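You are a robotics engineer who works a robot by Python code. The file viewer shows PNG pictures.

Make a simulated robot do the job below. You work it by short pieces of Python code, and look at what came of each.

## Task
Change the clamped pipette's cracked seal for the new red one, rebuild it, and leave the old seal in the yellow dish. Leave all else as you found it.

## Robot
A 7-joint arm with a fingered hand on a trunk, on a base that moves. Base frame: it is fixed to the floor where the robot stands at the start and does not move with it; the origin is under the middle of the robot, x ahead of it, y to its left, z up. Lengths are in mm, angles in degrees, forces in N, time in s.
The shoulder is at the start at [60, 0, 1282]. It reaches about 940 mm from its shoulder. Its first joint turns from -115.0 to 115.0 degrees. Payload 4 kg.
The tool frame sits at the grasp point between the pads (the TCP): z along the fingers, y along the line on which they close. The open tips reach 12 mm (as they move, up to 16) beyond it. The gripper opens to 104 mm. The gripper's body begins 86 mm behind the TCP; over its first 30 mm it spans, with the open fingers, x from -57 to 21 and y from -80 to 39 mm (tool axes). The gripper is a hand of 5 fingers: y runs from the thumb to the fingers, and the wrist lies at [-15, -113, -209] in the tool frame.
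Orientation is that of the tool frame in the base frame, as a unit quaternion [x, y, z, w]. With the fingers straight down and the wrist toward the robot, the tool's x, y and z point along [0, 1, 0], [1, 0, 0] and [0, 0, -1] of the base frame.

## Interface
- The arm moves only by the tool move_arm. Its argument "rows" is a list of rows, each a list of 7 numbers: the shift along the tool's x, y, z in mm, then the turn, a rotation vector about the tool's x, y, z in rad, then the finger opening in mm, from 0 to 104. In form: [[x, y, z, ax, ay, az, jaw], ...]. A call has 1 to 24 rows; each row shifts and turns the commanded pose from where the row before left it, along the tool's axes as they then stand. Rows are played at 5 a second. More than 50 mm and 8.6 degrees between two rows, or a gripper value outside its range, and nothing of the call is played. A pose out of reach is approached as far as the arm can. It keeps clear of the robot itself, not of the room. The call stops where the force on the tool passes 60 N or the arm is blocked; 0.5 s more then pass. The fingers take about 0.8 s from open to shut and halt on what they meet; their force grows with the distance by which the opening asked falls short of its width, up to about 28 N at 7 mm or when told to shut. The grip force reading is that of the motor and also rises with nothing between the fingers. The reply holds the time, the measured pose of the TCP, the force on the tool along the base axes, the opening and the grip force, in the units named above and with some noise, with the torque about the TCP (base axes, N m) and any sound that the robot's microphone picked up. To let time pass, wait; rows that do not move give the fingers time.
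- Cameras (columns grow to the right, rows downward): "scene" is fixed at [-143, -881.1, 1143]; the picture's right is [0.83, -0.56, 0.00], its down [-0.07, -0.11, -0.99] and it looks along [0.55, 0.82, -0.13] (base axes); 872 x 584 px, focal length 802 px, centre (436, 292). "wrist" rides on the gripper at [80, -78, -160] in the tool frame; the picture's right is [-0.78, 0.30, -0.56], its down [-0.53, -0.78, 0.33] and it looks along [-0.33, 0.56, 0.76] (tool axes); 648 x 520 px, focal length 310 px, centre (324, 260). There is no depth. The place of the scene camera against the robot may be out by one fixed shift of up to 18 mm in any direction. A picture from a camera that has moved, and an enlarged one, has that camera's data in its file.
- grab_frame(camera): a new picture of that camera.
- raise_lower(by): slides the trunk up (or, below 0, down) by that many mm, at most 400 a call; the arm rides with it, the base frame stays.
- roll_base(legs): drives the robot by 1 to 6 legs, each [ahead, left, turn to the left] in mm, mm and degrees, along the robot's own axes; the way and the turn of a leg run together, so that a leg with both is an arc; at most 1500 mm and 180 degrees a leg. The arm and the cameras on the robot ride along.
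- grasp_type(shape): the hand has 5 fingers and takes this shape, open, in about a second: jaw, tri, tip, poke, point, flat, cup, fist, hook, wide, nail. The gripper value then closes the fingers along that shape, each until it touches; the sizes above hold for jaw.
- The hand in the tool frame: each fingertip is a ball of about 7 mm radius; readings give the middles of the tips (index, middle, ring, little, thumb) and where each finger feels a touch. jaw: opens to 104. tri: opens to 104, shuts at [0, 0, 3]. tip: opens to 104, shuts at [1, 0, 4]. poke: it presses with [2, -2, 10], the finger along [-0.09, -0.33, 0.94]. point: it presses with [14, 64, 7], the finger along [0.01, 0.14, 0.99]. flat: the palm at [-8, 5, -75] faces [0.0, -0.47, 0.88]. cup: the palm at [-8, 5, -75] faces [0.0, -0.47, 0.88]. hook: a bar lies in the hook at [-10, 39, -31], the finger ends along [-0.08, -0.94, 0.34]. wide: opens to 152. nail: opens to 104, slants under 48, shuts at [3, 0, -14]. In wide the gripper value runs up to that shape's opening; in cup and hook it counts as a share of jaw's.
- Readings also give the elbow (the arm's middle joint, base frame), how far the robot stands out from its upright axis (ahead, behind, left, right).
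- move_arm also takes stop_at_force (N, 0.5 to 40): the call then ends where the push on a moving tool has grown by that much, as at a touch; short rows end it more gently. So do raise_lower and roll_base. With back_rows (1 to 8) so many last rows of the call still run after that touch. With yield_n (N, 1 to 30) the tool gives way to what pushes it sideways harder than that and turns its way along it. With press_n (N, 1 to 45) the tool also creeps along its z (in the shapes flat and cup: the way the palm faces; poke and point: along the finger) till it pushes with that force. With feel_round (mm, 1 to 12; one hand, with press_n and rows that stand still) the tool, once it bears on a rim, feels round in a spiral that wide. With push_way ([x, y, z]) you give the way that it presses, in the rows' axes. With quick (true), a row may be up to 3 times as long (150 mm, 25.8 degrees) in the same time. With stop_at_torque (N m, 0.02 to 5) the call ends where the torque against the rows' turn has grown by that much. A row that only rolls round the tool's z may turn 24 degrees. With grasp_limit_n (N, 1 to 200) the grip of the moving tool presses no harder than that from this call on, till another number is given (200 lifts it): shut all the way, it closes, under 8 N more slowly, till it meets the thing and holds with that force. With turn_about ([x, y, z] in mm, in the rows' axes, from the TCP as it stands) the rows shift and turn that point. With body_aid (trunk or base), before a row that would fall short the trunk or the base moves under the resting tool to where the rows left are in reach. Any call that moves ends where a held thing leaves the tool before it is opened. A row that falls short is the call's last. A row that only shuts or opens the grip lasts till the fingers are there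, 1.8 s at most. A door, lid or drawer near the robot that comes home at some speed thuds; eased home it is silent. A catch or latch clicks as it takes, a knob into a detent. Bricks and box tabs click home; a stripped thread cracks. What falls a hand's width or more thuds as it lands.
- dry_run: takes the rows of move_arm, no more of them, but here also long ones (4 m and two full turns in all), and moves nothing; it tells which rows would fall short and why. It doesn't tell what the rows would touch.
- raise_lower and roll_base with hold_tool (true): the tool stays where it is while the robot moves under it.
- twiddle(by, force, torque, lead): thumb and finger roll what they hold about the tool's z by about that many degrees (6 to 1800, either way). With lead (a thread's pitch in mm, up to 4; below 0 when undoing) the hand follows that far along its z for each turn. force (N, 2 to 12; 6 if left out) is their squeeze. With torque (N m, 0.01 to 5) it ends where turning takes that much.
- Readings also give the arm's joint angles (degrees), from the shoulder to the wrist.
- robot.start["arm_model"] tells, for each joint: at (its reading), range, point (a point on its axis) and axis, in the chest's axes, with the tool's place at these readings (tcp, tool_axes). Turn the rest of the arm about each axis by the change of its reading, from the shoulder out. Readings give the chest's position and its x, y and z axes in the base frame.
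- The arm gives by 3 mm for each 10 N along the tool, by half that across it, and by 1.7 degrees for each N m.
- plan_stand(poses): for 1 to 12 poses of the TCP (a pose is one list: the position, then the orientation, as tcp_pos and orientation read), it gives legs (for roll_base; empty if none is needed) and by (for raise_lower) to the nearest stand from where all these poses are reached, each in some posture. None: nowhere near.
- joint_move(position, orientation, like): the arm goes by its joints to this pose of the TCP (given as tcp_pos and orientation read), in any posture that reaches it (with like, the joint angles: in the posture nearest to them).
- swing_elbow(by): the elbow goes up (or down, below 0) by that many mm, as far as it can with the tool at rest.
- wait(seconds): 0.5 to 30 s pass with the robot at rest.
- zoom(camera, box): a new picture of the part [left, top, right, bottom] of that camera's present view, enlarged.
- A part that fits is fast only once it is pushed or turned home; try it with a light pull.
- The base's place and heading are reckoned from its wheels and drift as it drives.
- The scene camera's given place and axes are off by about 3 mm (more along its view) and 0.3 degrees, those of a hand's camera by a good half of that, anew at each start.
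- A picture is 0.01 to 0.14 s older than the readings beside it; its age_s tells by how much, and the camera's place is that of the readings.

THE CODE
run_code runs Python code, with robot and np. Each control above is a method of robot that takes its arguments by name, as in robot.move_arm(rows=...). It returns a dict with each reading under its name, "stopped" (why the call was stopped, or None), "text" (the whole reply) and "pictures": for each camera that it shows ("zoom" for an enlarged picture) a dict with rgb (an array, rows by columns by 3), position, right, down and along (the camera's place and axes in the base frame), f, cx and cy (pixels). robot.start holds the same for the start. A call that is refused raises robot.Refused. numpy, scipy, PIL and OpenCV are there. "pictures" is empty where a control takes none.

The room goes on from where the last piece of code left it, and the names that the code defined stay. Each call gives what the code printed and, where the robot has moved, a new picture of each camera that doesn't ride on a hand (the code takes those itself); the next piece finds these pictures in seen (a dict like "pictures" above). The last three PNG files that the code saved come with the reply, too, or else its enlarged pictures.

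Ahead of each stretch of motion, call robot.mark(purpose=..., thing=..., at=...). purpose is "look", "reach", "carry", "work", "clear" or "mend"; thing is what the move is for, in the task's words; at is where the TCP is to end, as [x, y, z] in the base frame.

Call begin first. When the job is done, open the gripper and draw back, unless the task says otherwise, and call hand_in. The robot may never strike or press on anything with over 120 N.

Request:
begin()

```text
The code runs in /workdir/runs/start0.
time_s: 0.0
tcp_pos: [1.2, -411.4, 1087.4]
orientation: [0.707, 0.707, 0.0, -0.001]
force: [0.1, 0.4, 0.3]
ft_torque: [0.0, -0.02, 0.04]
grip_width: 103.4
grasp_force: 0.0
shape: jaw
fingertips: [[5.8, 57.9, 2.9], [-11.3, 59.1, 3.8], [-28.6, 59.0, -0.4], [-43.3, 57.5, -19.2], [-0.2, -59.3, 2.2]]
joint angles: [89.8, 43.2, -30.3, 97.9, 55.3, 75.6, -146.8]
elbow: [60.6, -241.3, 1535.6]
trunk travel left (down, up): [-862.0, 128.0]
robot x, y, heading: [1.8, 0.9, -0.2]
stands out: [276.0, 276.0, 276.0, 480.0]
chest position: [0.3, -2.0, 1281.1]
chest axes: [[1.0, 0.0, 0.0003], [0.0, 1.0, 0.001], [-0.0003, -0.001, 1.0]]
at 0 s; pictures: scene
```

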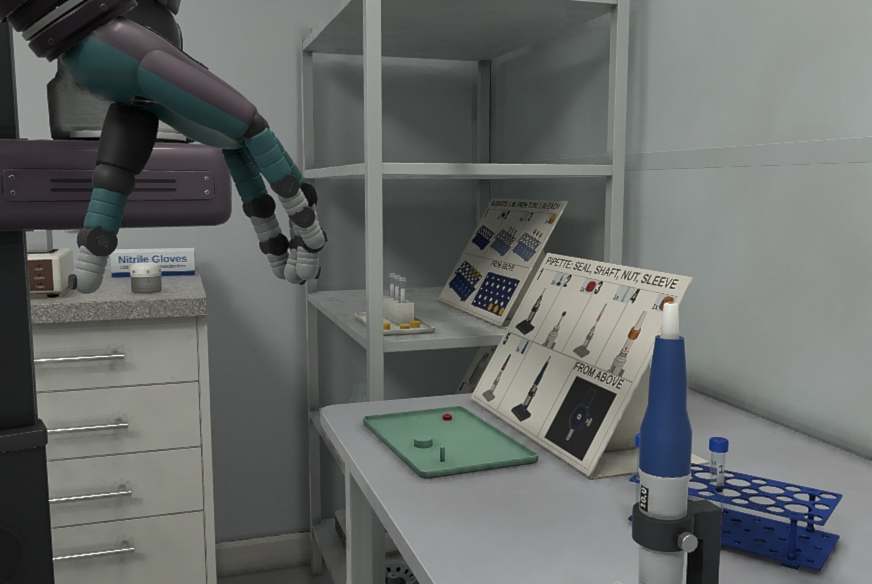

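```python
import PIL.Image as I
print(robot.start.keys())
print(robot.start['arm_model'])
for k,v in robot.start['pictures'].items(): print(k,{a:b for a,b in v.items() if a!='rgb'})
def sv(r,n,cam='zoom'):
    I.fromarray(r['pictures'][cam]['rgb']).save(n)
r=robot.zoom(camera='scene',box=[460,240,700,490]); sv(r,'a.png')
r=robot.zoom(camera='scene',box=[560,290,800,584]); sv(r,'b.png')
r=robot.grab_frame(camera='wrist'); sv(r,'c.png','wrist'); print({a:b for a,b in r['pictures']['wrist'].items() if a!='rgb'})
```

```text
dict_keys(['stopped', 'text', 'time_s', 'tcp_pos', 'orientation', 'force', 'ft_torque', 'grip_width', 'grasp_force', 'shape', 'fingertips', 'joint angles', 'elbow', 'trunk travel left (down, up)', 'robot x, y, heading', 'stands out', 'chest position', 'chest axes', 'pictures', 'arm_model'])
{'at': [89.76, 43.22, -30.31, 97.94, 55.33, 75.61, -146.78], 'range': [[-112.0, 112.0], [-18.0, 155.0], [-147.0, 147.0], [2.0, 152.0], [-164.0, 164.0], [-115.0, 115.0], [-172.0, 172.0]], 'point': [[60.4, 1.2, -99.9], [60.4, 1.3, 0.1], [60.7, -70.5, 76.7], [61.5, -238.1, 255.4], [5.8, -297.6, 178.6], [-112.7, -424.0, 15.5], [-70.6, -424.1, -40.4]], 'axis': [[-0.0003, -0.001, -1.0], [1.0, 0.0043, -0.0003], [0.0031, -0.684, 0.7295], [0.8648, -0.3645, -0.3455], [-0.4978, -0.5313, -0.6855], [0.4374, -0.8363, 0.3306], [0.6018, -0.001, -0.7987]], 'slides': [False, False, False, False, False, False, False], 'tcp': [0.7, -409.3, -193.8], 'tool_axes': [[0.0002, 1.0, -0.001], [1.0, -0.0002, -0.0001], [-0.0001, -0.001, -1.0]]}
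scene {'position': array([-143. , -881.1, 1143. ]), 'right': array([ 0.8301, -0.5576,  0.    ]), 'down': array([-0.0722, -0.1075, -0.9916]), 'along': array([ 0.5529,  0.8231, -0.1294]), 'f': 802.3, 'cx': 436.0, 'cy': 292.0, 'age_s': 0.02}
wrist {'position': array([ -78.8, -332.6, 1247.8]), 'right': array([ 0.2953, -0.7771,  0.5558]), 'down': array([-0.7776, -0.5334, -0.3326]), 'along': array([ 0.5551, -0.334 , -0.7619]), 'f': 310.5, 'cx': 324.0, 'cy': 260.0, 'age_s': 0.035}
{'position': array([ -78.8, -332.6, 1247.8]), 'right': array([ 0.2953, -0.7771,  0.5558]), 'down': array([-0.7776, -0.5334, -0.3326]), 'along': array([ 0.5551, -0.334 , -0.7619]), 'f': 310.5, 'cx': 324.0, 'cy': 260.0, 'age_s': 0.035}
at 0 s; pictures: a.png, b.png, c.png
```

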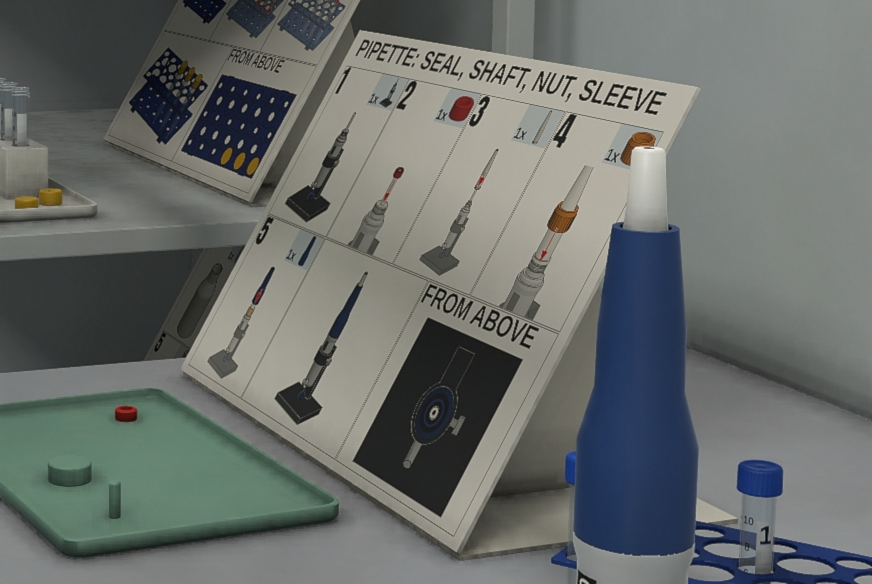

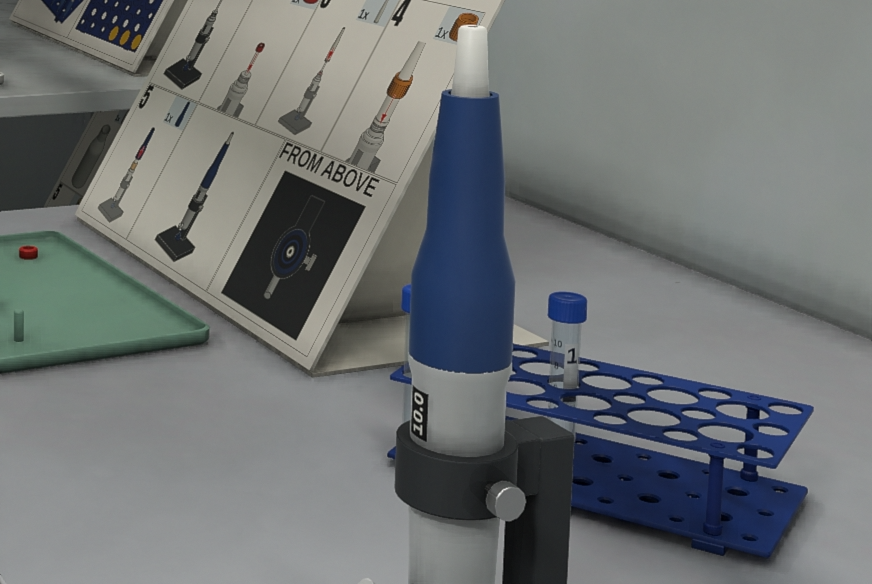

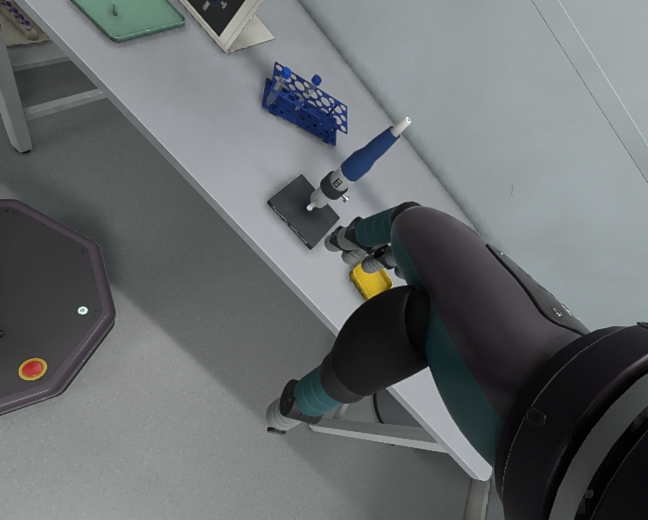

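```python
r=robot.zoom(camera='scene',box=[510,255,690,375]); sv(r,'a.png')
r=robot.zoom(camera='scene',box=[470,330,640,470]); sv(r,'b.png')
r=robot.zoom(camera='scene',box=[355,385,545,490]); sv(r,'c.png')
```

```text
at 0 s; pictures: a.png, b.png, c.png
```

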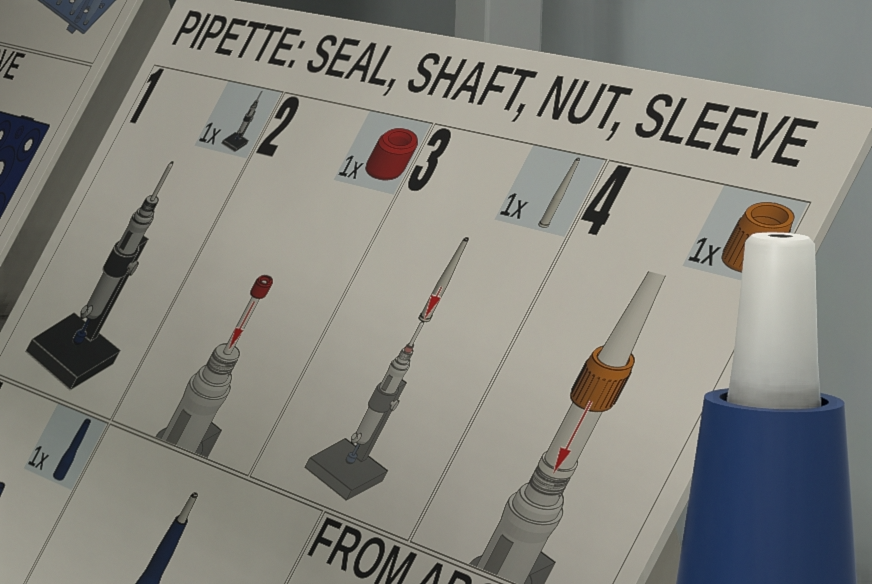

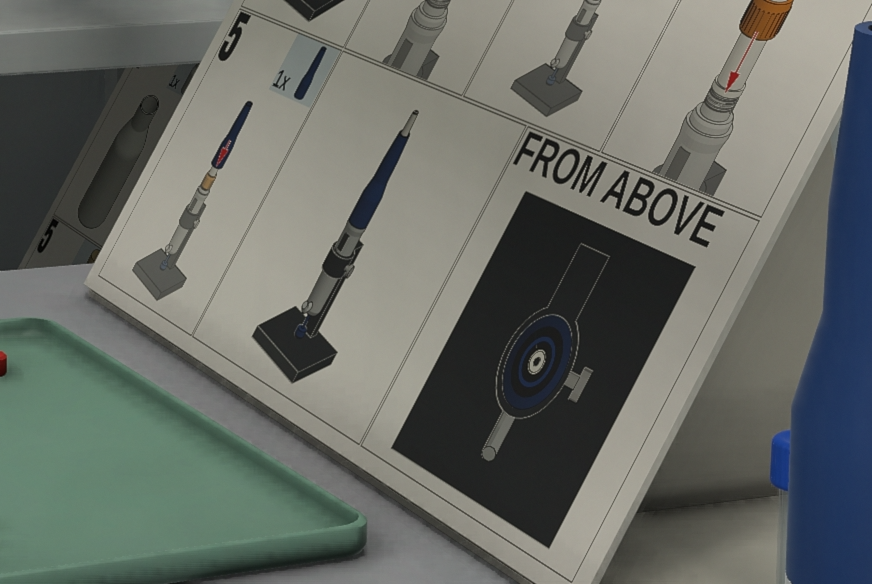

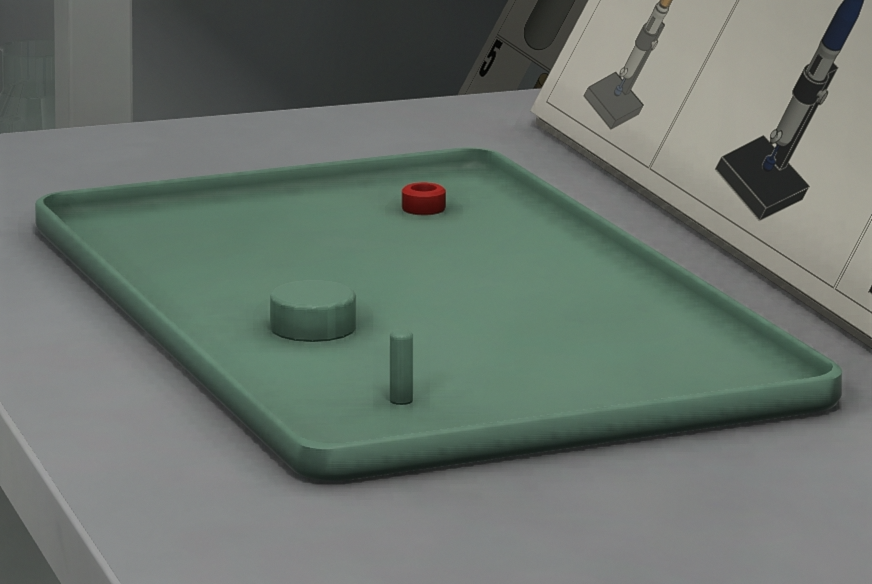

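```python
r=robot.zoom(camera='wrist',box=[250,100,430,260]); sv(r,'a.png'); print({a:b for a,b in r['pictures']['zoom'].items() if a!='rgb'})
r=robot.zoom(camera='wrist',box=[310,220,430,320]); sv(r,'b.png')
r=robot.zoom(camera='wrist',box=[50,0,230,100]); sv(r,'c.png')
```

```text
{'position': array([ -78.8, -332.6, 1247.8]), 'right': array([ 0.2953, -0.7771,  0.5558]), 'down': array([-0.7776, -0.5334, -0.3326]), 'along': array([ 0.5551, -0.334 , -0.7619]), 'f': 1009.1, 'cx': 272.0, 'cy': 520.0, 'age_s': 0.035}
at 0 s; pictures: a.png, b.png, c.png
```

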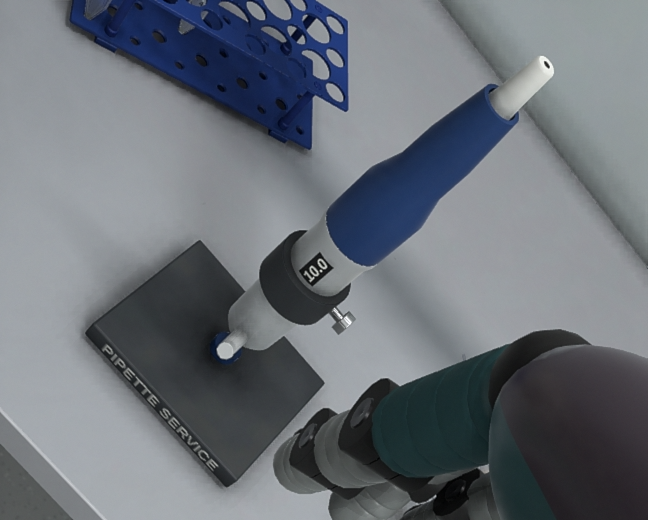

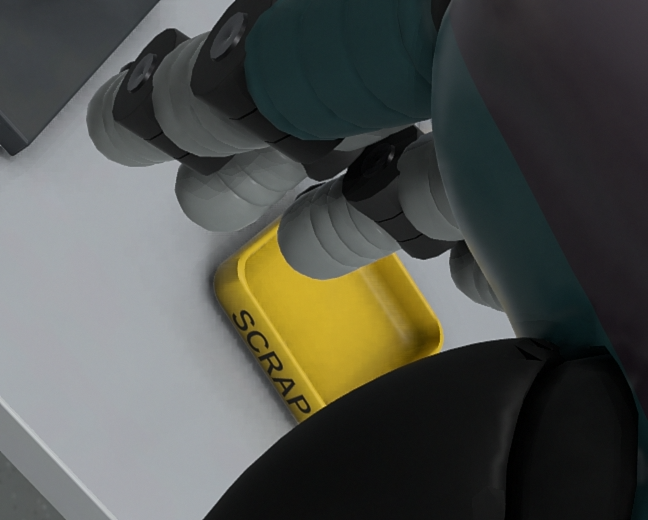

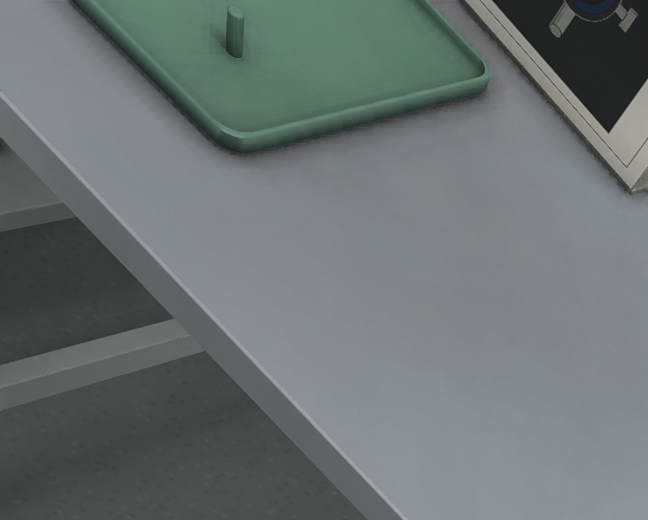

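```python
from scipy.spatial.transform import Rotation as R
np.set_printoptions(precision=2,suppress=True,linewidth=150)
def ray(c,u,v):
    d=c['along']+c['right']*(u-c['cx'])/c['f']+c['down']*(v-c['cy'])/c['f']
    return np.array(c['position'],float),d/np.linalg.norm(d)
def proj(c,p):
    q=np.array(p,float)-c['position']; z=q@c['along']
    return np.array([c['cx']+c['f']*(q@c['right'])/z,c['cy']+c['f']*(q@c['down'])/z])
def tri(*rs):
    A=np.zeros((3,3));b=np.zeros(3)
    for o,d in rs:
        M=np.eye(3)-np.outer(d,d);A+=M;b+=M@o
    p=np.linalg.solve(A,b)
    return p,[round(float(np.linalg.norm(np.cross(p-o,d))),2) for o,d in rs]
def onz(r,z):
    o,d=r; return o+d*(z-o[2])/d[2]
S0=robot.start['pictures']['scene'];W0=robot.start['pictures']['wrist']
def zp(box,u,v,W,H):
    # zoom pixel to base pixel (zoom fits box)
    s=min(W/(box[2]-box[0]),H/(box[3]-box[1])); cx=(box[0]+box[2])/2; cy=(box[1]+box[3])/2
    return cx+(u-W/2)/s, cy+(v-H/2)/s
def Z(cam,box):
    return robot.zoom(camera=cam,box=box)['pictures']['zoom']
sa=Z('scene',[510,255,690,375]); sb=Z('scene',[355,385,545,490]); sc=Z('scene',[560,290,800,584])
wa=Z('wrist',[250,100,430,260]); wc=Z('wrist',[50,0,230,100]); wb=Z('wrist',[310,220,430,320])
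print('tip',tri(ray(sa,780,236),ray(wa,547,65)))
print('peg top',tri(ray(sb,401,335),ray(wc,235,10)))
print('peg base',tri(ray(sb,401,400),ray(wc,235,52)))
print('tray c1',tri(ray(sb,318,470),ray(wc,238,142)))
print('tray c2',tri(ray(sb,838,385),ray(wc,487,78)))
print('knob',tri(ray(sc,507,502),ray(wa,346,325)))
print('label',tri(ray(sc,419,415),ray(wa,316,269)))
```

```text
tip (array([ 354.56, -467.19, 1049.51]), [3.78, 3.78])
peg top (array([462.83,   7.27, 784.73]), [1.85, 1.85])
peg base (array([461.53,   5.47, 765.09]), [1.93, 1.93])
tray c1 (array([410.61, -28.81, 765.35]), [0.38, 0.38])
tray c2 (array([575.42, -62.83, 766.77]), [2.61, 2.61])
knob (array([ 344.91, -500.36,  868.89]), [2.99, 2.99])
label (array([ 337.89, -461.44,  892.9 ]), [2.76, 2.76])
at 0 s; pictures: 014_zoom.png, 015_zoom.png, 016_zoom.png
```

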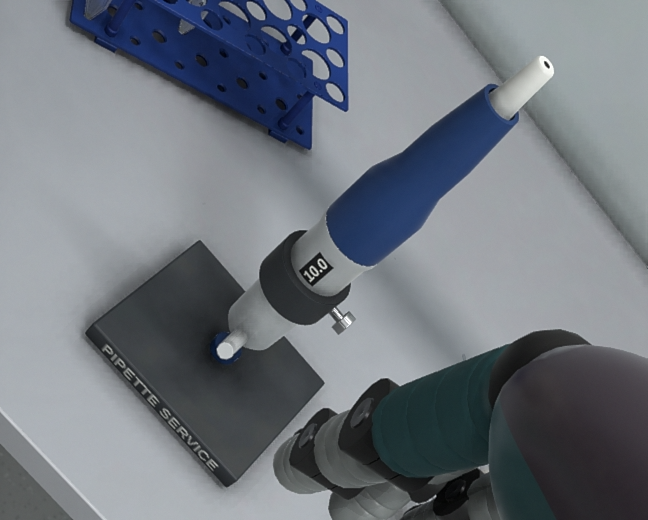

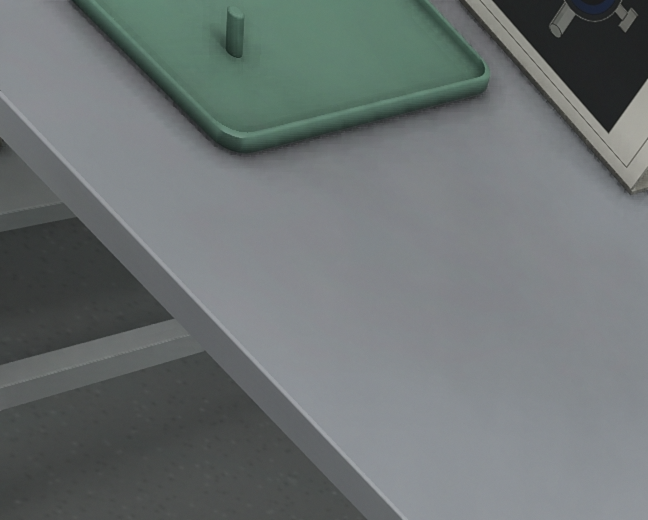

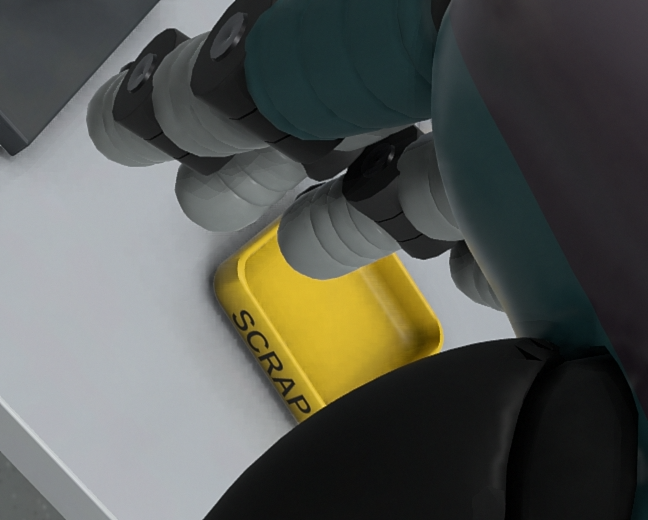

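```python
from PIL import ImageDraw
def pose(r): return np.array(r['tcp_pos'],float),R.from_quat(r['orientation'])
def tips(r):
    p,q=pose(r); return p+q.apply(np.array(r['fingertips']))
def show(c,n,pts=(),rad=None,sc=1):
    im=I.fromarray(c['rgb']).copy()
    if sc!=1: im=im.resize((int(im.width*sc),int(im.height*sc)),I.LANCZOS)
    d=ImageDraw.Draw(im)
    for p in pts:
        u,v=proj(c,p)*sc
        d.line([u-4,v,u+4,v],fill=(255,0,0));d.line([u,v-4,u,v+4],fill=(255,0,0))
        if rad:
            rr=rad*c['f']*sc/((np.array(p)-c['position'])@c['along']); d.ellipse([u-rr,v-rr,u+rr,v+rr],outline=(255,255,0))
    im.save(n)
T=tips(robot.start); print(T)
z1=Z('scene',[40,160,340,330]); show(z1,'a.png',T,7)
z2=Z('scene',[590,295,760,440]); show(z2,'b.png')
z3=Z('scene',[590,420,760,565]); show(z3,'c.png')
for u,v in [(0,10),(100,95),(330,330),(470,478),(490,478)]: print('edge',onz(ray(W0,u,v),760))
for u,v in [(300,3),(470,225)]: print('back',onz(ray(W0,u,v),760))
for u,v in [(215,280),(280,222),(400,255),(443,335),(325,405)]: print('dish',onz(ray(wb,u,v),780))
print('seal',onz(ray(sb,424,207),763),'stub',onz(ray(sb,313,327),763))
```

```text
[[  59.1  -405.6  1084.43]
 [  60.29 -422.69 1083.5 ]
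 [  60.2  -440.   1087.68]
 [  58.73 -454.73 1106.46]
 [ -58.1  -411.6  1085.28]]
edge [317.7   79.03 760.  ]
edge [294.81 -80.29 760.  ]
edge [ 148.82 -609.68  760.  ]
edge [   19.55 -1046.22   760.  ]
edge [   37.88 -1117.77   760.  ]
back [1004.35 -178.26  760.  ]
back [  744.55 -1006.02   760.  ]
dish [ 269.05 -601.33  780.  ]
dish [ 312.87 -622.68  780.  ]
dish [ 337.52 -686.22  780.  ]
dish [ 314.89 -718.49  780.  ]
dish [ 248.85 -667.1   780.  ]
seal [591.2  178.09 763.  ] stub [484.09  86.54 763.  ]
at 0 s; pictures: a.png, b.png, c.png
```

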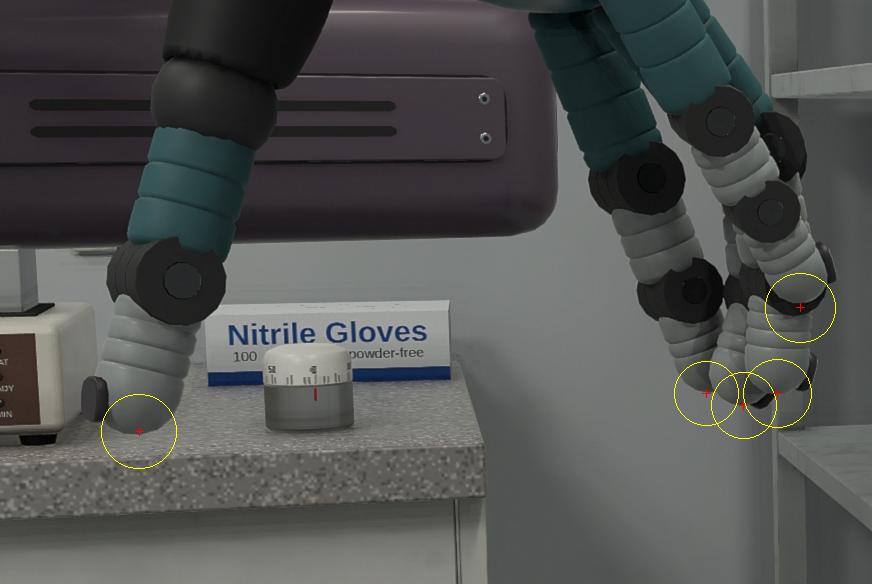

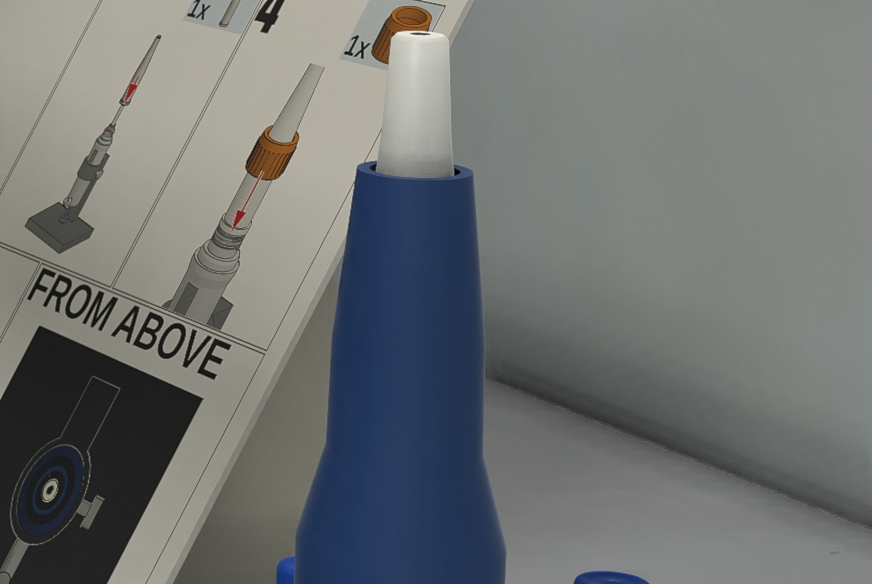

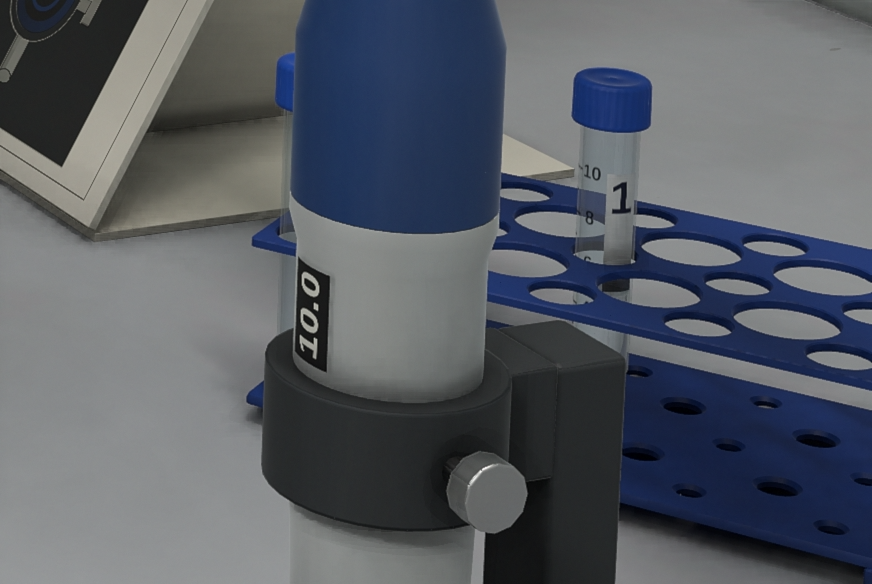

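```python
from scipy.spatial.transform import Slerp
def down(yaw):
    # fingers straight down, tool y at this heading (deg)
    a=np.radians(yaw); y=np.array([np.cos(a),np.sin(a),0]); z=np.array([0,0,-1.]); x=np.cross(y,z)
    return R.from_matrix(np.c_[x,y,z])
ST={'p':pose(robot.start)[0],'q':pose(robot.start)[1],'g':104.,'r':robot.start}
def mkrows(wps,p=None,q=None,g=None,step=40,astep=7.5):
    # wps: list of (pos,rot,jaw[,step]); straight pieces between them
    p=ST['p'].copy() if p is None else np.array(p,float); q=ST['q'] if q is None else q; g=ST['g'] if g is None else g
    rows=[]
    for w in wps:
        P=np.array(w[0],float); Q=w[1] if w[1] is not None else q; G=w[2] if w[2] is not None else g
        s=w[3] if len(w)>3 else step
        n=max(1,int(np.ceil(np.linalg.norm(P-p)/s-1e-6)),int(np.ceil(np.degrees((q.inv()*Q).magnitude())/astep-1e-6)))
        p0,q0,g0=p.copy(),q,g; rv=(q0.inv()*Q).as_rotvec()
        for i in range(1,n+1):
            t=i/n; pn=p0+(P-p0)*t; qn=q0*R.from_rotvec(rv*t); gn=g0+(G-g0)*t
            rows.append([float(x) for x in (*q.inv().apply(pn-p),*(q.inv()*qn).as_rotvec(),gn)])
            p,q,g=pn,qn,gn
    return rows,p,q,g
def brief(r):
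    p,q=pose(r); m=q.as_matrix()
    print('t',r['time_s'],'p',p,'yaw %.1f'%np.degrees(np.arctan2(m[1,1],m[0,1])),'z',m[:,2].round(3).tolist(),'F',r['force'],'T',r['ft_torque'],'w',r['grip_width'],'gf',r['grasp_force'],'stop',r['stopped'])
    print('   J',r['joint angles'],{k:v for k,v in r.items() if k not in ('stopped','text','time_s','tcp_pos','orientation','force','ft_torque','grip_width','grasp_force','shape','fingertips','joint angles','elbow','trunk travel left (down, up)','robot x, y, heading','stands out','chest position','chest axes','pictures')})
def go(wps,step=40,astep=7.5,hold=0,**kw):
    rows,p,q,g=mkrows(wps,step=step,astep=astep)
    rows+= [[0,0,0,0,0,0,float(g)]]*hold
    assert len(rows)<=24,len(rows)
    r=robot.move_arm(rows=rows,**kw)
    ST['r']=r; ST['g']=g
    if r['stopped'] or 'press_n' in kw or 'yield_n' in kw: ST['p'],ST['q']=pose(r)
    else: ST['p'],ST['q']=p,q
    brief(r); return r
def dry(wps,**kw):
    rows,p,q,g=mkrows(wps,step=1e4,astep=170,**kw)
    r=robot.dry_run(rows=rows); print(r['text']); return r
for yaw in (0,-30,-60):
    print(yaw); dry([([355,-467,1095],down(yaw),60),([355,-467,1000],None,60),([355,-467,1180],None,60),([484,86,1000],down(0),60),([484,86,860],down(0),60)])
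print('card',[onz(ray(S0,u,v),760) for u,v in [(472,402),(588,478)]])
print('tray',[onz(ray(sb,u,v),768) for u,v in [(38,198),(480,150),(838,368),(310,448)]])
```

```text
0
every row is in reach
fingertips at the last pose, as now bent (base frame): [[542.0, 93.0, 857.0], [543.0, 76.0, 856.0], [543.0, 59.0, 860.0], [541.0, 44.0, 879.0], [425.0, 87.0, 858.0]]
-30
every row is in reach
fingertips at the last pose, as now bent (base frame): [[542.0, 93.0, 857.0], [543.0, 76.0, 856.0], [543.0, 59.0, 860.0], [541.0, 44.0, 879.0], [425.0, 87.0, 858.0]]
-60
every row is in reach
fingertips at the last pose, as now bent (base frame): [[542.0, 93.0, 857.0], [543.0, 76.0, 856.0], [543.0, 59.0, 860.0], [541.0, 44.0, 879.0], [425.0, 87.0, 858.0]]
card [array([694.5 , 249.54, 760.  ]), array([ 596.2 , -142.85,  760.  ])]
tray [array([473.02, 250.63, 768.  ]), array([641.59, 213.93, 768.  ]), array([588.82, -49.96, 768.  ]), array([415.18, -18.07, 768.  ])]
at 0 s; pictures: scene
```

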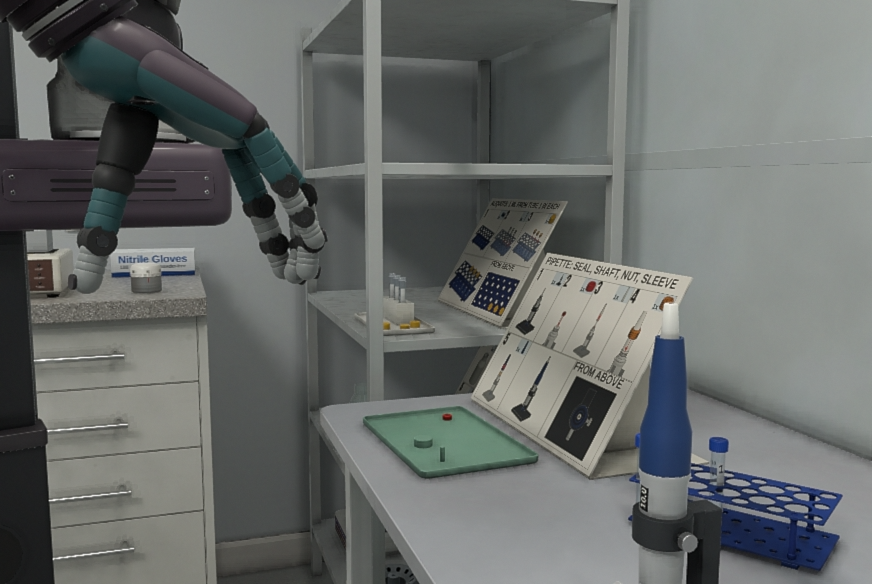

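```python
robot.mark(purpose='reach',thing='blue sleeve of the pipette',at=[355,-467,1000])
r=robot.grasp_type(shape='tri'); brief(r); print(r['fingertips'])
r=go([([355,-467,1085],down(-30),56)],step=35)
print(r['text'])
r1=r; W1=robot.grab_frame(camera='wrist')['pictures']['wrist']; show(W1,'a.png',tips(r),7,sc=1.5)
s1=Z('scene',[560,170,800,350]); show(s1,'b.png',tips(r),7)
w1=Z('wrist',[230,220,390,360]); show(w1,'c.png',tips(r),7)
```

```text
t 0.9 p [   1.3 -411.7 1087.9] yaw 0.0 z [0.0, 0.0, -1.0] F [-0.4, 0.2, -0.5] T [-0.03, -0.02, 0.02] w 101.9 gf 0.1 stop None
   J [89.7, 43.2, -30.3, 97.8, 55.3, 75.7, -146.6] {}
[[8.6, 58.2, 3.2], [-9.2, 59.0, 3.9], [-25.2, -7.4, -49.6], [-37.0, -7.7, -55.7], [-0.2, -59.3, 2.2]]
t 4.5 p [ 355.6 -464.1 1086.3] yaw -30.0 z [0.001, -0.002, -1.0] F [1.1, -0.3, 0.3] T [0.0, 0.0, 0.01] w 55.8 gf 0.1 stop None
   J [50.7, 41.2, -20.3, 97.7, 77.7, 32.9, -97.7] {"joints allow a turn about the tool's z of": [210.0, -140.0]}
time_s: 4.5
tcp_pos: [355.6, -464.1, 1086.3]
orientation: [0.866, 0.5, 0.0, 0.001]
force: [1.1, -0.3, 0.3]
ft_torque: [0.0, 0.0, 0.01]
grip_width: 55.8
grasp_force: 0.1
shape: tri
fingertips: [[7.9, 35.0, 4.6], [-8.9, 35.4, 4.2], [-24.8, -7.3, -54.5], [-36.1, -8.1, -60.4], [-0.4, -36.6, 2.4]]
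joint angles: [50.7, 41.2, -20.3, 97.7, 77.7, 32.9, -97.7]
elbow: [210.1, -178.3, 1544.2]
joints allow a turn about the tool's z of: [210.0, -140.0]
trunk travel left (down, up): [-862.0, 128.0]
robot x, y, heading: [1.8, 0.9, -0.2]
stands out: [414.0, 276.0, 276.0, 530.0]
chest position: [1.4, -1.5, 1283.0]
chest axes: [[1.0, 0.0, -0.0009], [0.0, 1.0, 0.0009], [0.0009, -0.0009, 1.0]]
at 4 s; pictures: scene, a.png, b.png, c.png
```

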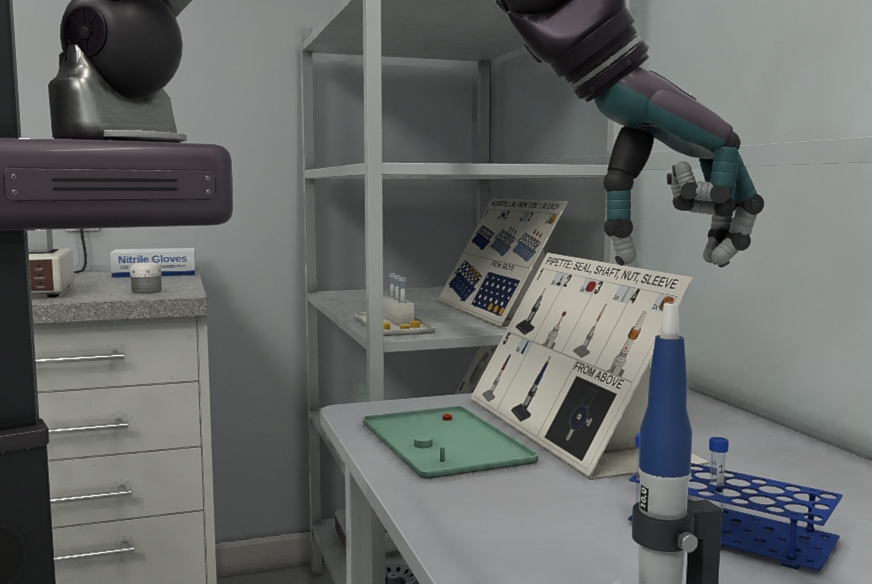

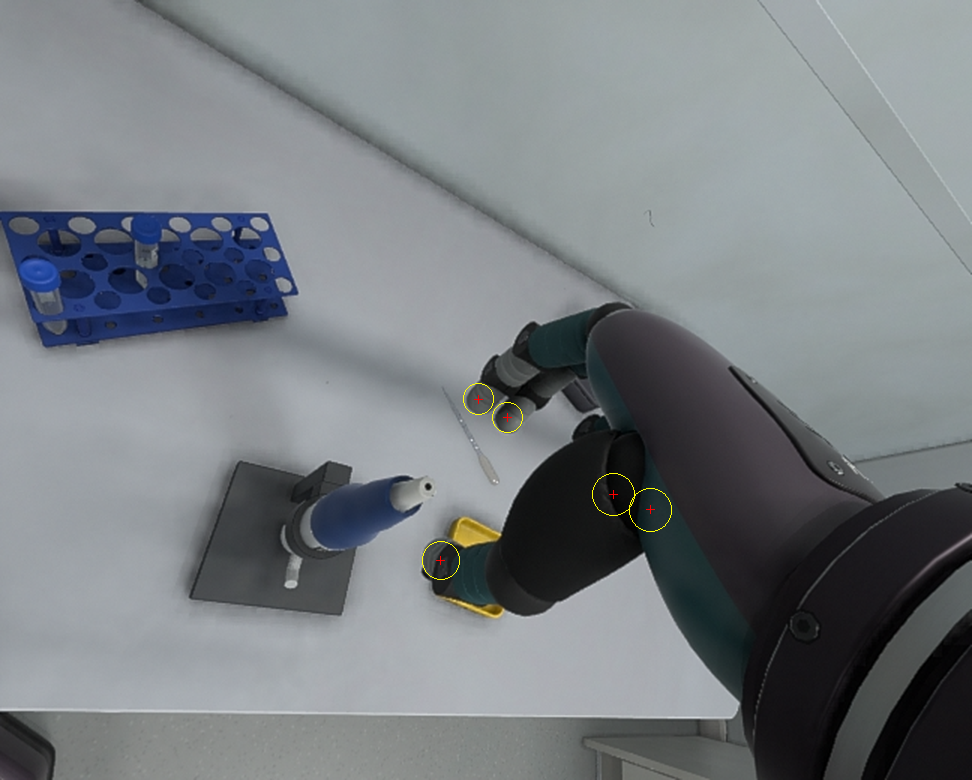

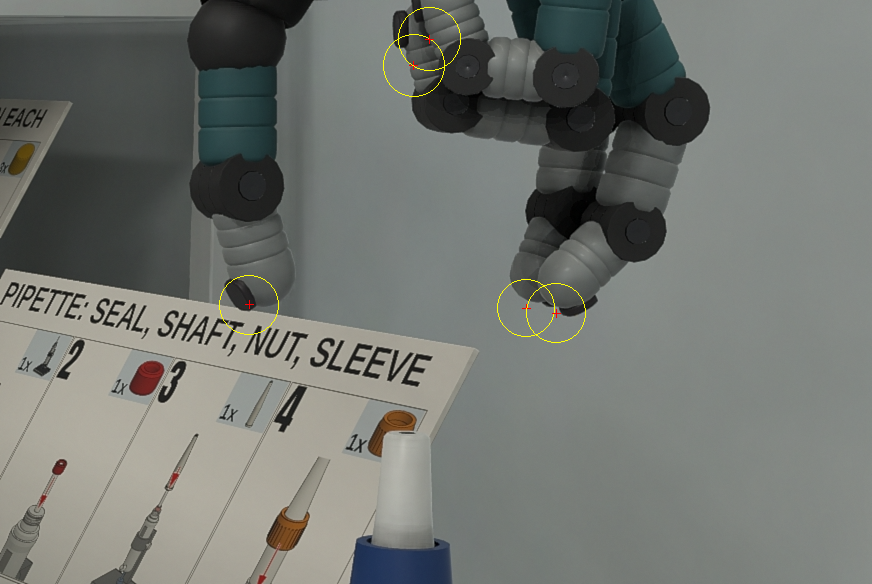

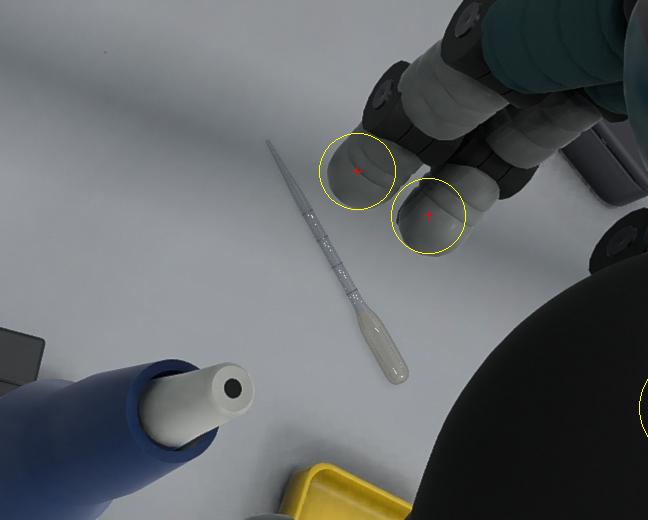

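```python
from scipy.optimize import least_squares
print('tip wrist only',tri(ray(wa,547,65),ray(w1,233,388)))
def corr(c,x):
    c=dict(c); Q=R.from_rotvec(np.radians(x[3:6]))
    c['position']=np.array(c['position'])+x[:3]
    for k in ('right','down','along'): c[k]=Q.apply(c[k])
    return c
T0=tips(robot.start);T1=tips(r1)
# known points seen by scene: (cam,u,v,P,sigma_mm)
KN=[(z1,141,399,T0[4],1),(z1,778,361,T0[2],1.5),(z1,798,272,T0[3],1.5),(s1,262,275,T1[4],1),(s1,536,277,T1[0],1),(s1,567,283,T1[1],1)]
# shared points: list of obs (cam,u,v,is_scene)
SH={'tip':[(sa,780,236,1),(wa,547,65,0),(w1,233,388,0)],
 'pegtop':[(sb,401,335,1),(wc,235,10,0)],'pegbase':[(sb,401,400,1),(wc,235,52,0)],
 'knob':[(sc,507,502,1),(wa,346,325,0)],'label':[(sc,419,415,1),(wa,316,269,0)]}
def fit():
    names=list(SH); P0=[tri(*[ray(c,u,v) for c,u,v,s in SH[n]])[0] for n in names]
    def res(x):
        e=list(x[:3]/10)+list(x[3:6]/0.25)
        for c,u,v,P,s in KN:
            cc=corr(c,x); e+=list((proj(cc,P)-[u,v])*np.linalg.norm(P-cc['position'])/cc['f']/s)
        for i,n in enumerate(names):
            P=x[6+3*i:9+3*i]
            for c,u,v,s in SH[n]:
                cc=corr(c,x) if s else c; d=np.linalg.norm(P-cc['position'])
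                e+=list((proj(cc,P)-[u,v])*d/cc['f']/(0.5 if s else 0.8+d*0.004))
        return np.array(e)
    o=least_squares(res,np.r_[np.zeros(6),np.concatenate(P0)])
    print('cam',o.x[:6],'cost',o.cost)
    for i,n in enumerate(names): print(n,o.x[6+3*i:9+3*i])
    return o.x[:6]
SX=fit()
def C(c): return corr(c,SX)
def onaxis(c,u,v,xy):
    # point of ray nearest to vertical line through xy; returns z and lateral offset (to the right)
    o,d=ray(c,u,v); h=d[:2]; t=((np.array(xy)-o[:2])@h)/(h@h); p=o+d*t
    n=np.array([h[1],-h[0]])/np.linalg.norm(h)
    return round(p[2],1), round((p[:2]-xy)@n,2)
AX=np.array([354,-468.])
for nm,c,pts in [('tip',z2,[(391,36),(449,36)]),('sl top',z2,[(357,169),(473,172)]),('neck',z2,[(326,443),(484,456)]),('wide',z2,[(296,536),(507,552)]),('bot',z3,[(290,192),(500,208)]),('ring',z3,[(265,358),(511,378)])]:
    print(nm,[onaxis(C(c),u,v,AX) for u,v in pts])
```

```text
tip wrist only (array([ 357.36, -466.62, 1043.67]), [1.1, 1.1])
cam [ 0.1   3.33 -7.41  0.07  0.06 -0.05] cost 2.582559417761345
tip [ 356.36 -464.99 1045.39]
pegtop [465.32  11.12 778.55]
pegbase [463.96   9.17 758.99]
knob [ 343.95 -500.02  865.28]
label [ 337.19 -461.04  888.9 ]
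tip [(np.float64(1045.4), np.float64(-6.21)), (np.float64(1045.8), np.float64(4.53))]
sl top [(np.float64(1019.0), np.float64(-11.7)), (np.float64(1019.5), np.float64(9.92))]
neck [(np.float64(963.8), np.float64(-15.82)), (np.float64(963.5), np.float64(14.02))]
wide [(np.float64(944.5), np.float64(-20.98)), (np.float64(944.7), np.float64(19.01))]
bot [(np.float64(911.6), np.float64(-21.14)), (np.float64(912.3), np.float64(18.92))]
ring [(np.float64(876.6), np.float64(-24.98)), (np.float64(877.9), np.float64(22.29))]
at 4 s; pictures: none, as the robot has not moved
```

```python
def sync():
    ST['p'],ST['q']=pose(ST['r'])
sync()
AX=np.array([356.3,-465.1])
r=go([([*AX,1050],down(-30),50),([*AX,996],None,44)],step=30,hold=1)
w2=Z('wrist',[230,240,410,400]); show(w2,'a.png',list(tips(r))+[[*AX,1045.4],[*AX,1019]],7)
s2=Z('scene',[560,270,800,450]); show(C(s2),'b.png',list(tips(r))+[[*AX,1045.4],[*AX,1019]],7)
r2=r
```

```text
t 5.9 p [ 355.1 -467.1  995.3] yaw -30.0 z [0.002, 0.001, -1.0] F [-0.2, 0.9, 0.3] T [-0.05, -0.03, 0.01] w 44.1 gf 0.0 stop None
   J [55.4, 52.4, -14.2, 96.2, 94.7, 29.4, -117.0] {"joints allow a turn about the tool's z of": [360.0, -140.0]}
at 6 s; pictures: scene, a.png, b.png
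```

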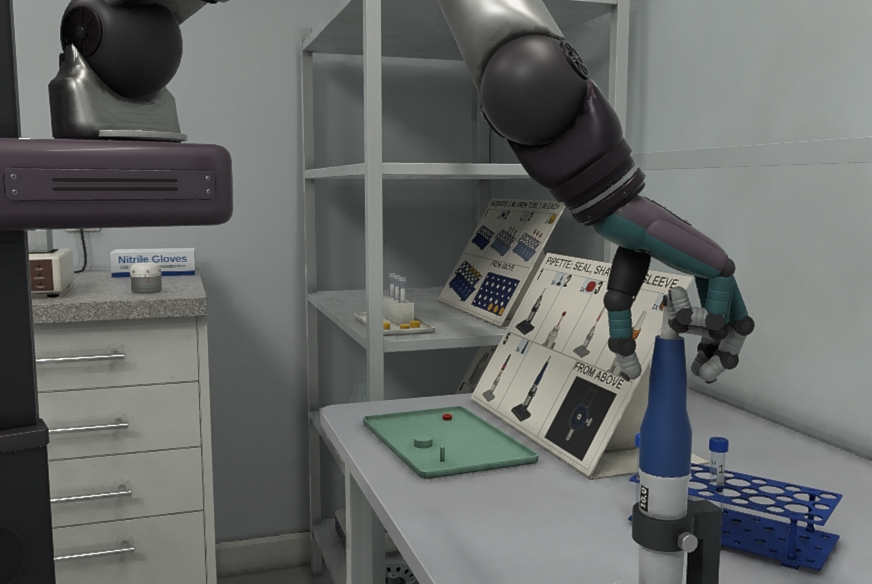

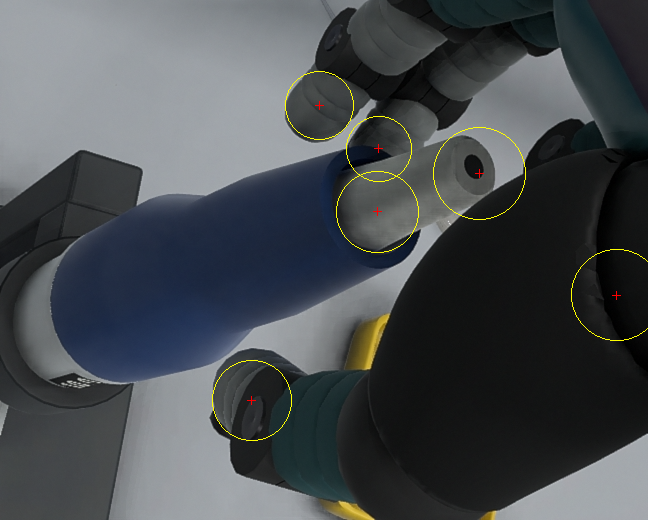

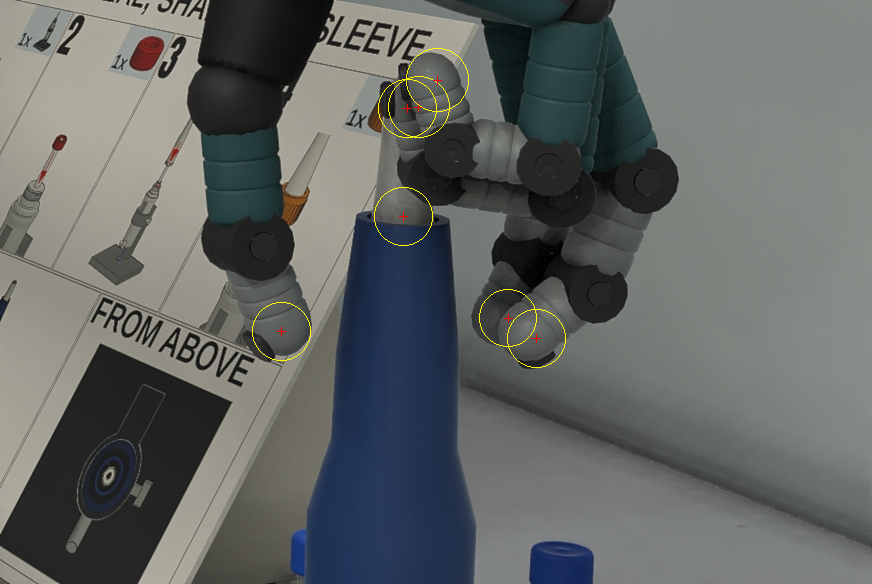

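```python
SH['tip'].append((w2,473,166,0))
SH['sltop']=[(z2,415,171,1),(w2,372,206,0),(w1,173,411,0),(wa,503,103,0)]
T2=tips(r2); KN+=[(s2,281,329,T2[4],1),(s2,503,319,T2[0],1.5),(s2,533,336,T2[1],1)]
SX=fit()
```

```text
cam [-0.27  3.09 -7.04  0.02  0.07 -0.07] cost 4.025256904673849
tip [ 357.06 -464.8  1045.12]
pegtop [466.46  11.97 777.33]
pegbase [465.1   10.01 757.72]
knob [ 344.39 -500.19  864.84]
label [ 337.61 -461.16  888.48]
sltop [ 357.05 -464.85 1018.09]
at 6 s; pictures: none, as the robot has not moved
```

```python
AX=np.array([357.0,-464.8])
sync()
r=go([([*AX,995.5],down(-30),36),([*AX,995.5],None,0)],hold=2,grasp_limit_n=22)
print(r['text'])
rg=r
w3=Z('wrist',[230,240,410,400]); show(w3,'a.png',list(tips(r))+[[*AX,1045.1],[*AX,1018.1]],7)
s3=Z('scene',[560,270,800,450]); show(C(s3),'b.png',list(tips(r))+[[*AX,1045.1],[*AX,1018.1]],7)
```

```text
t 8.3 p [ 355.6 -465.8  996. ] yaw -30.2 z [0.003, -0.001, -1.0] F [3.0, -2.2, 1.9] T [-0.04, -0.03, -0.11] w 18.1 gf 21.5 stop None
   J [55.2, 52.3, -14.0, 96.4, 95.3, 29.1, -117.4] {'mean force': [1.83, -0.92, 0.33], 'touch': [[7.3, 12.4, 4.9], [-4.9, 12.6, 8.6], None, None, [0.9, -13.1, 3.1]], "joints allow a turn about the tool's z of": [360.0, -140.0]}
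time_s: 8.3
tcp_pos: [355.6, -465.8, 996.0]
orientation: [0.867, 0.499, 0.001, 0.001]
force: [3.0, -2.2, 1.9]
mean force: [1.83, -0.92, 0.33]
ft_torque: [-0.04, -0.03, -0.11]
grip_width: 18.1
grasp_force: 21.5
shape: tri
fingertips: [[8.5, 16.2, 3.3], [-7.6, 16.5, 4.1], [-24.6, -7.0, -64.5], [-35.6, -6.9, -69.1], [1.1, -18.3, 1.8]]
touch: [[7.3, 12.4, 4.9], [-4.9, 12.6, 8.6], -, -, [0.9, -13.1, 3.1]]
joint angles: [55.2, 52.3, -14.0, 96.4, 95.3, 29.1, -117.4]
elbow: [217.5, -228.7, 1496.1]
joints allow a turn about the tool's z of: [360.0, -140.0]
trunk travel left (down, up): [-862.0, 128.0]
robot x, y, heading: [1.8, 0.9, -0.2]
stands out: [404.0, 276.0, 276.0, 531.0]
chest position: [1.7, -2.0, 1283.0]
chest axes: [[1.0, 0.0, -0.0011], [0.0, 1.0, 0.0012], [0.0011, -0.0012, 1.0]]
at 8 s; pictures: scene, a.png, b.png
```

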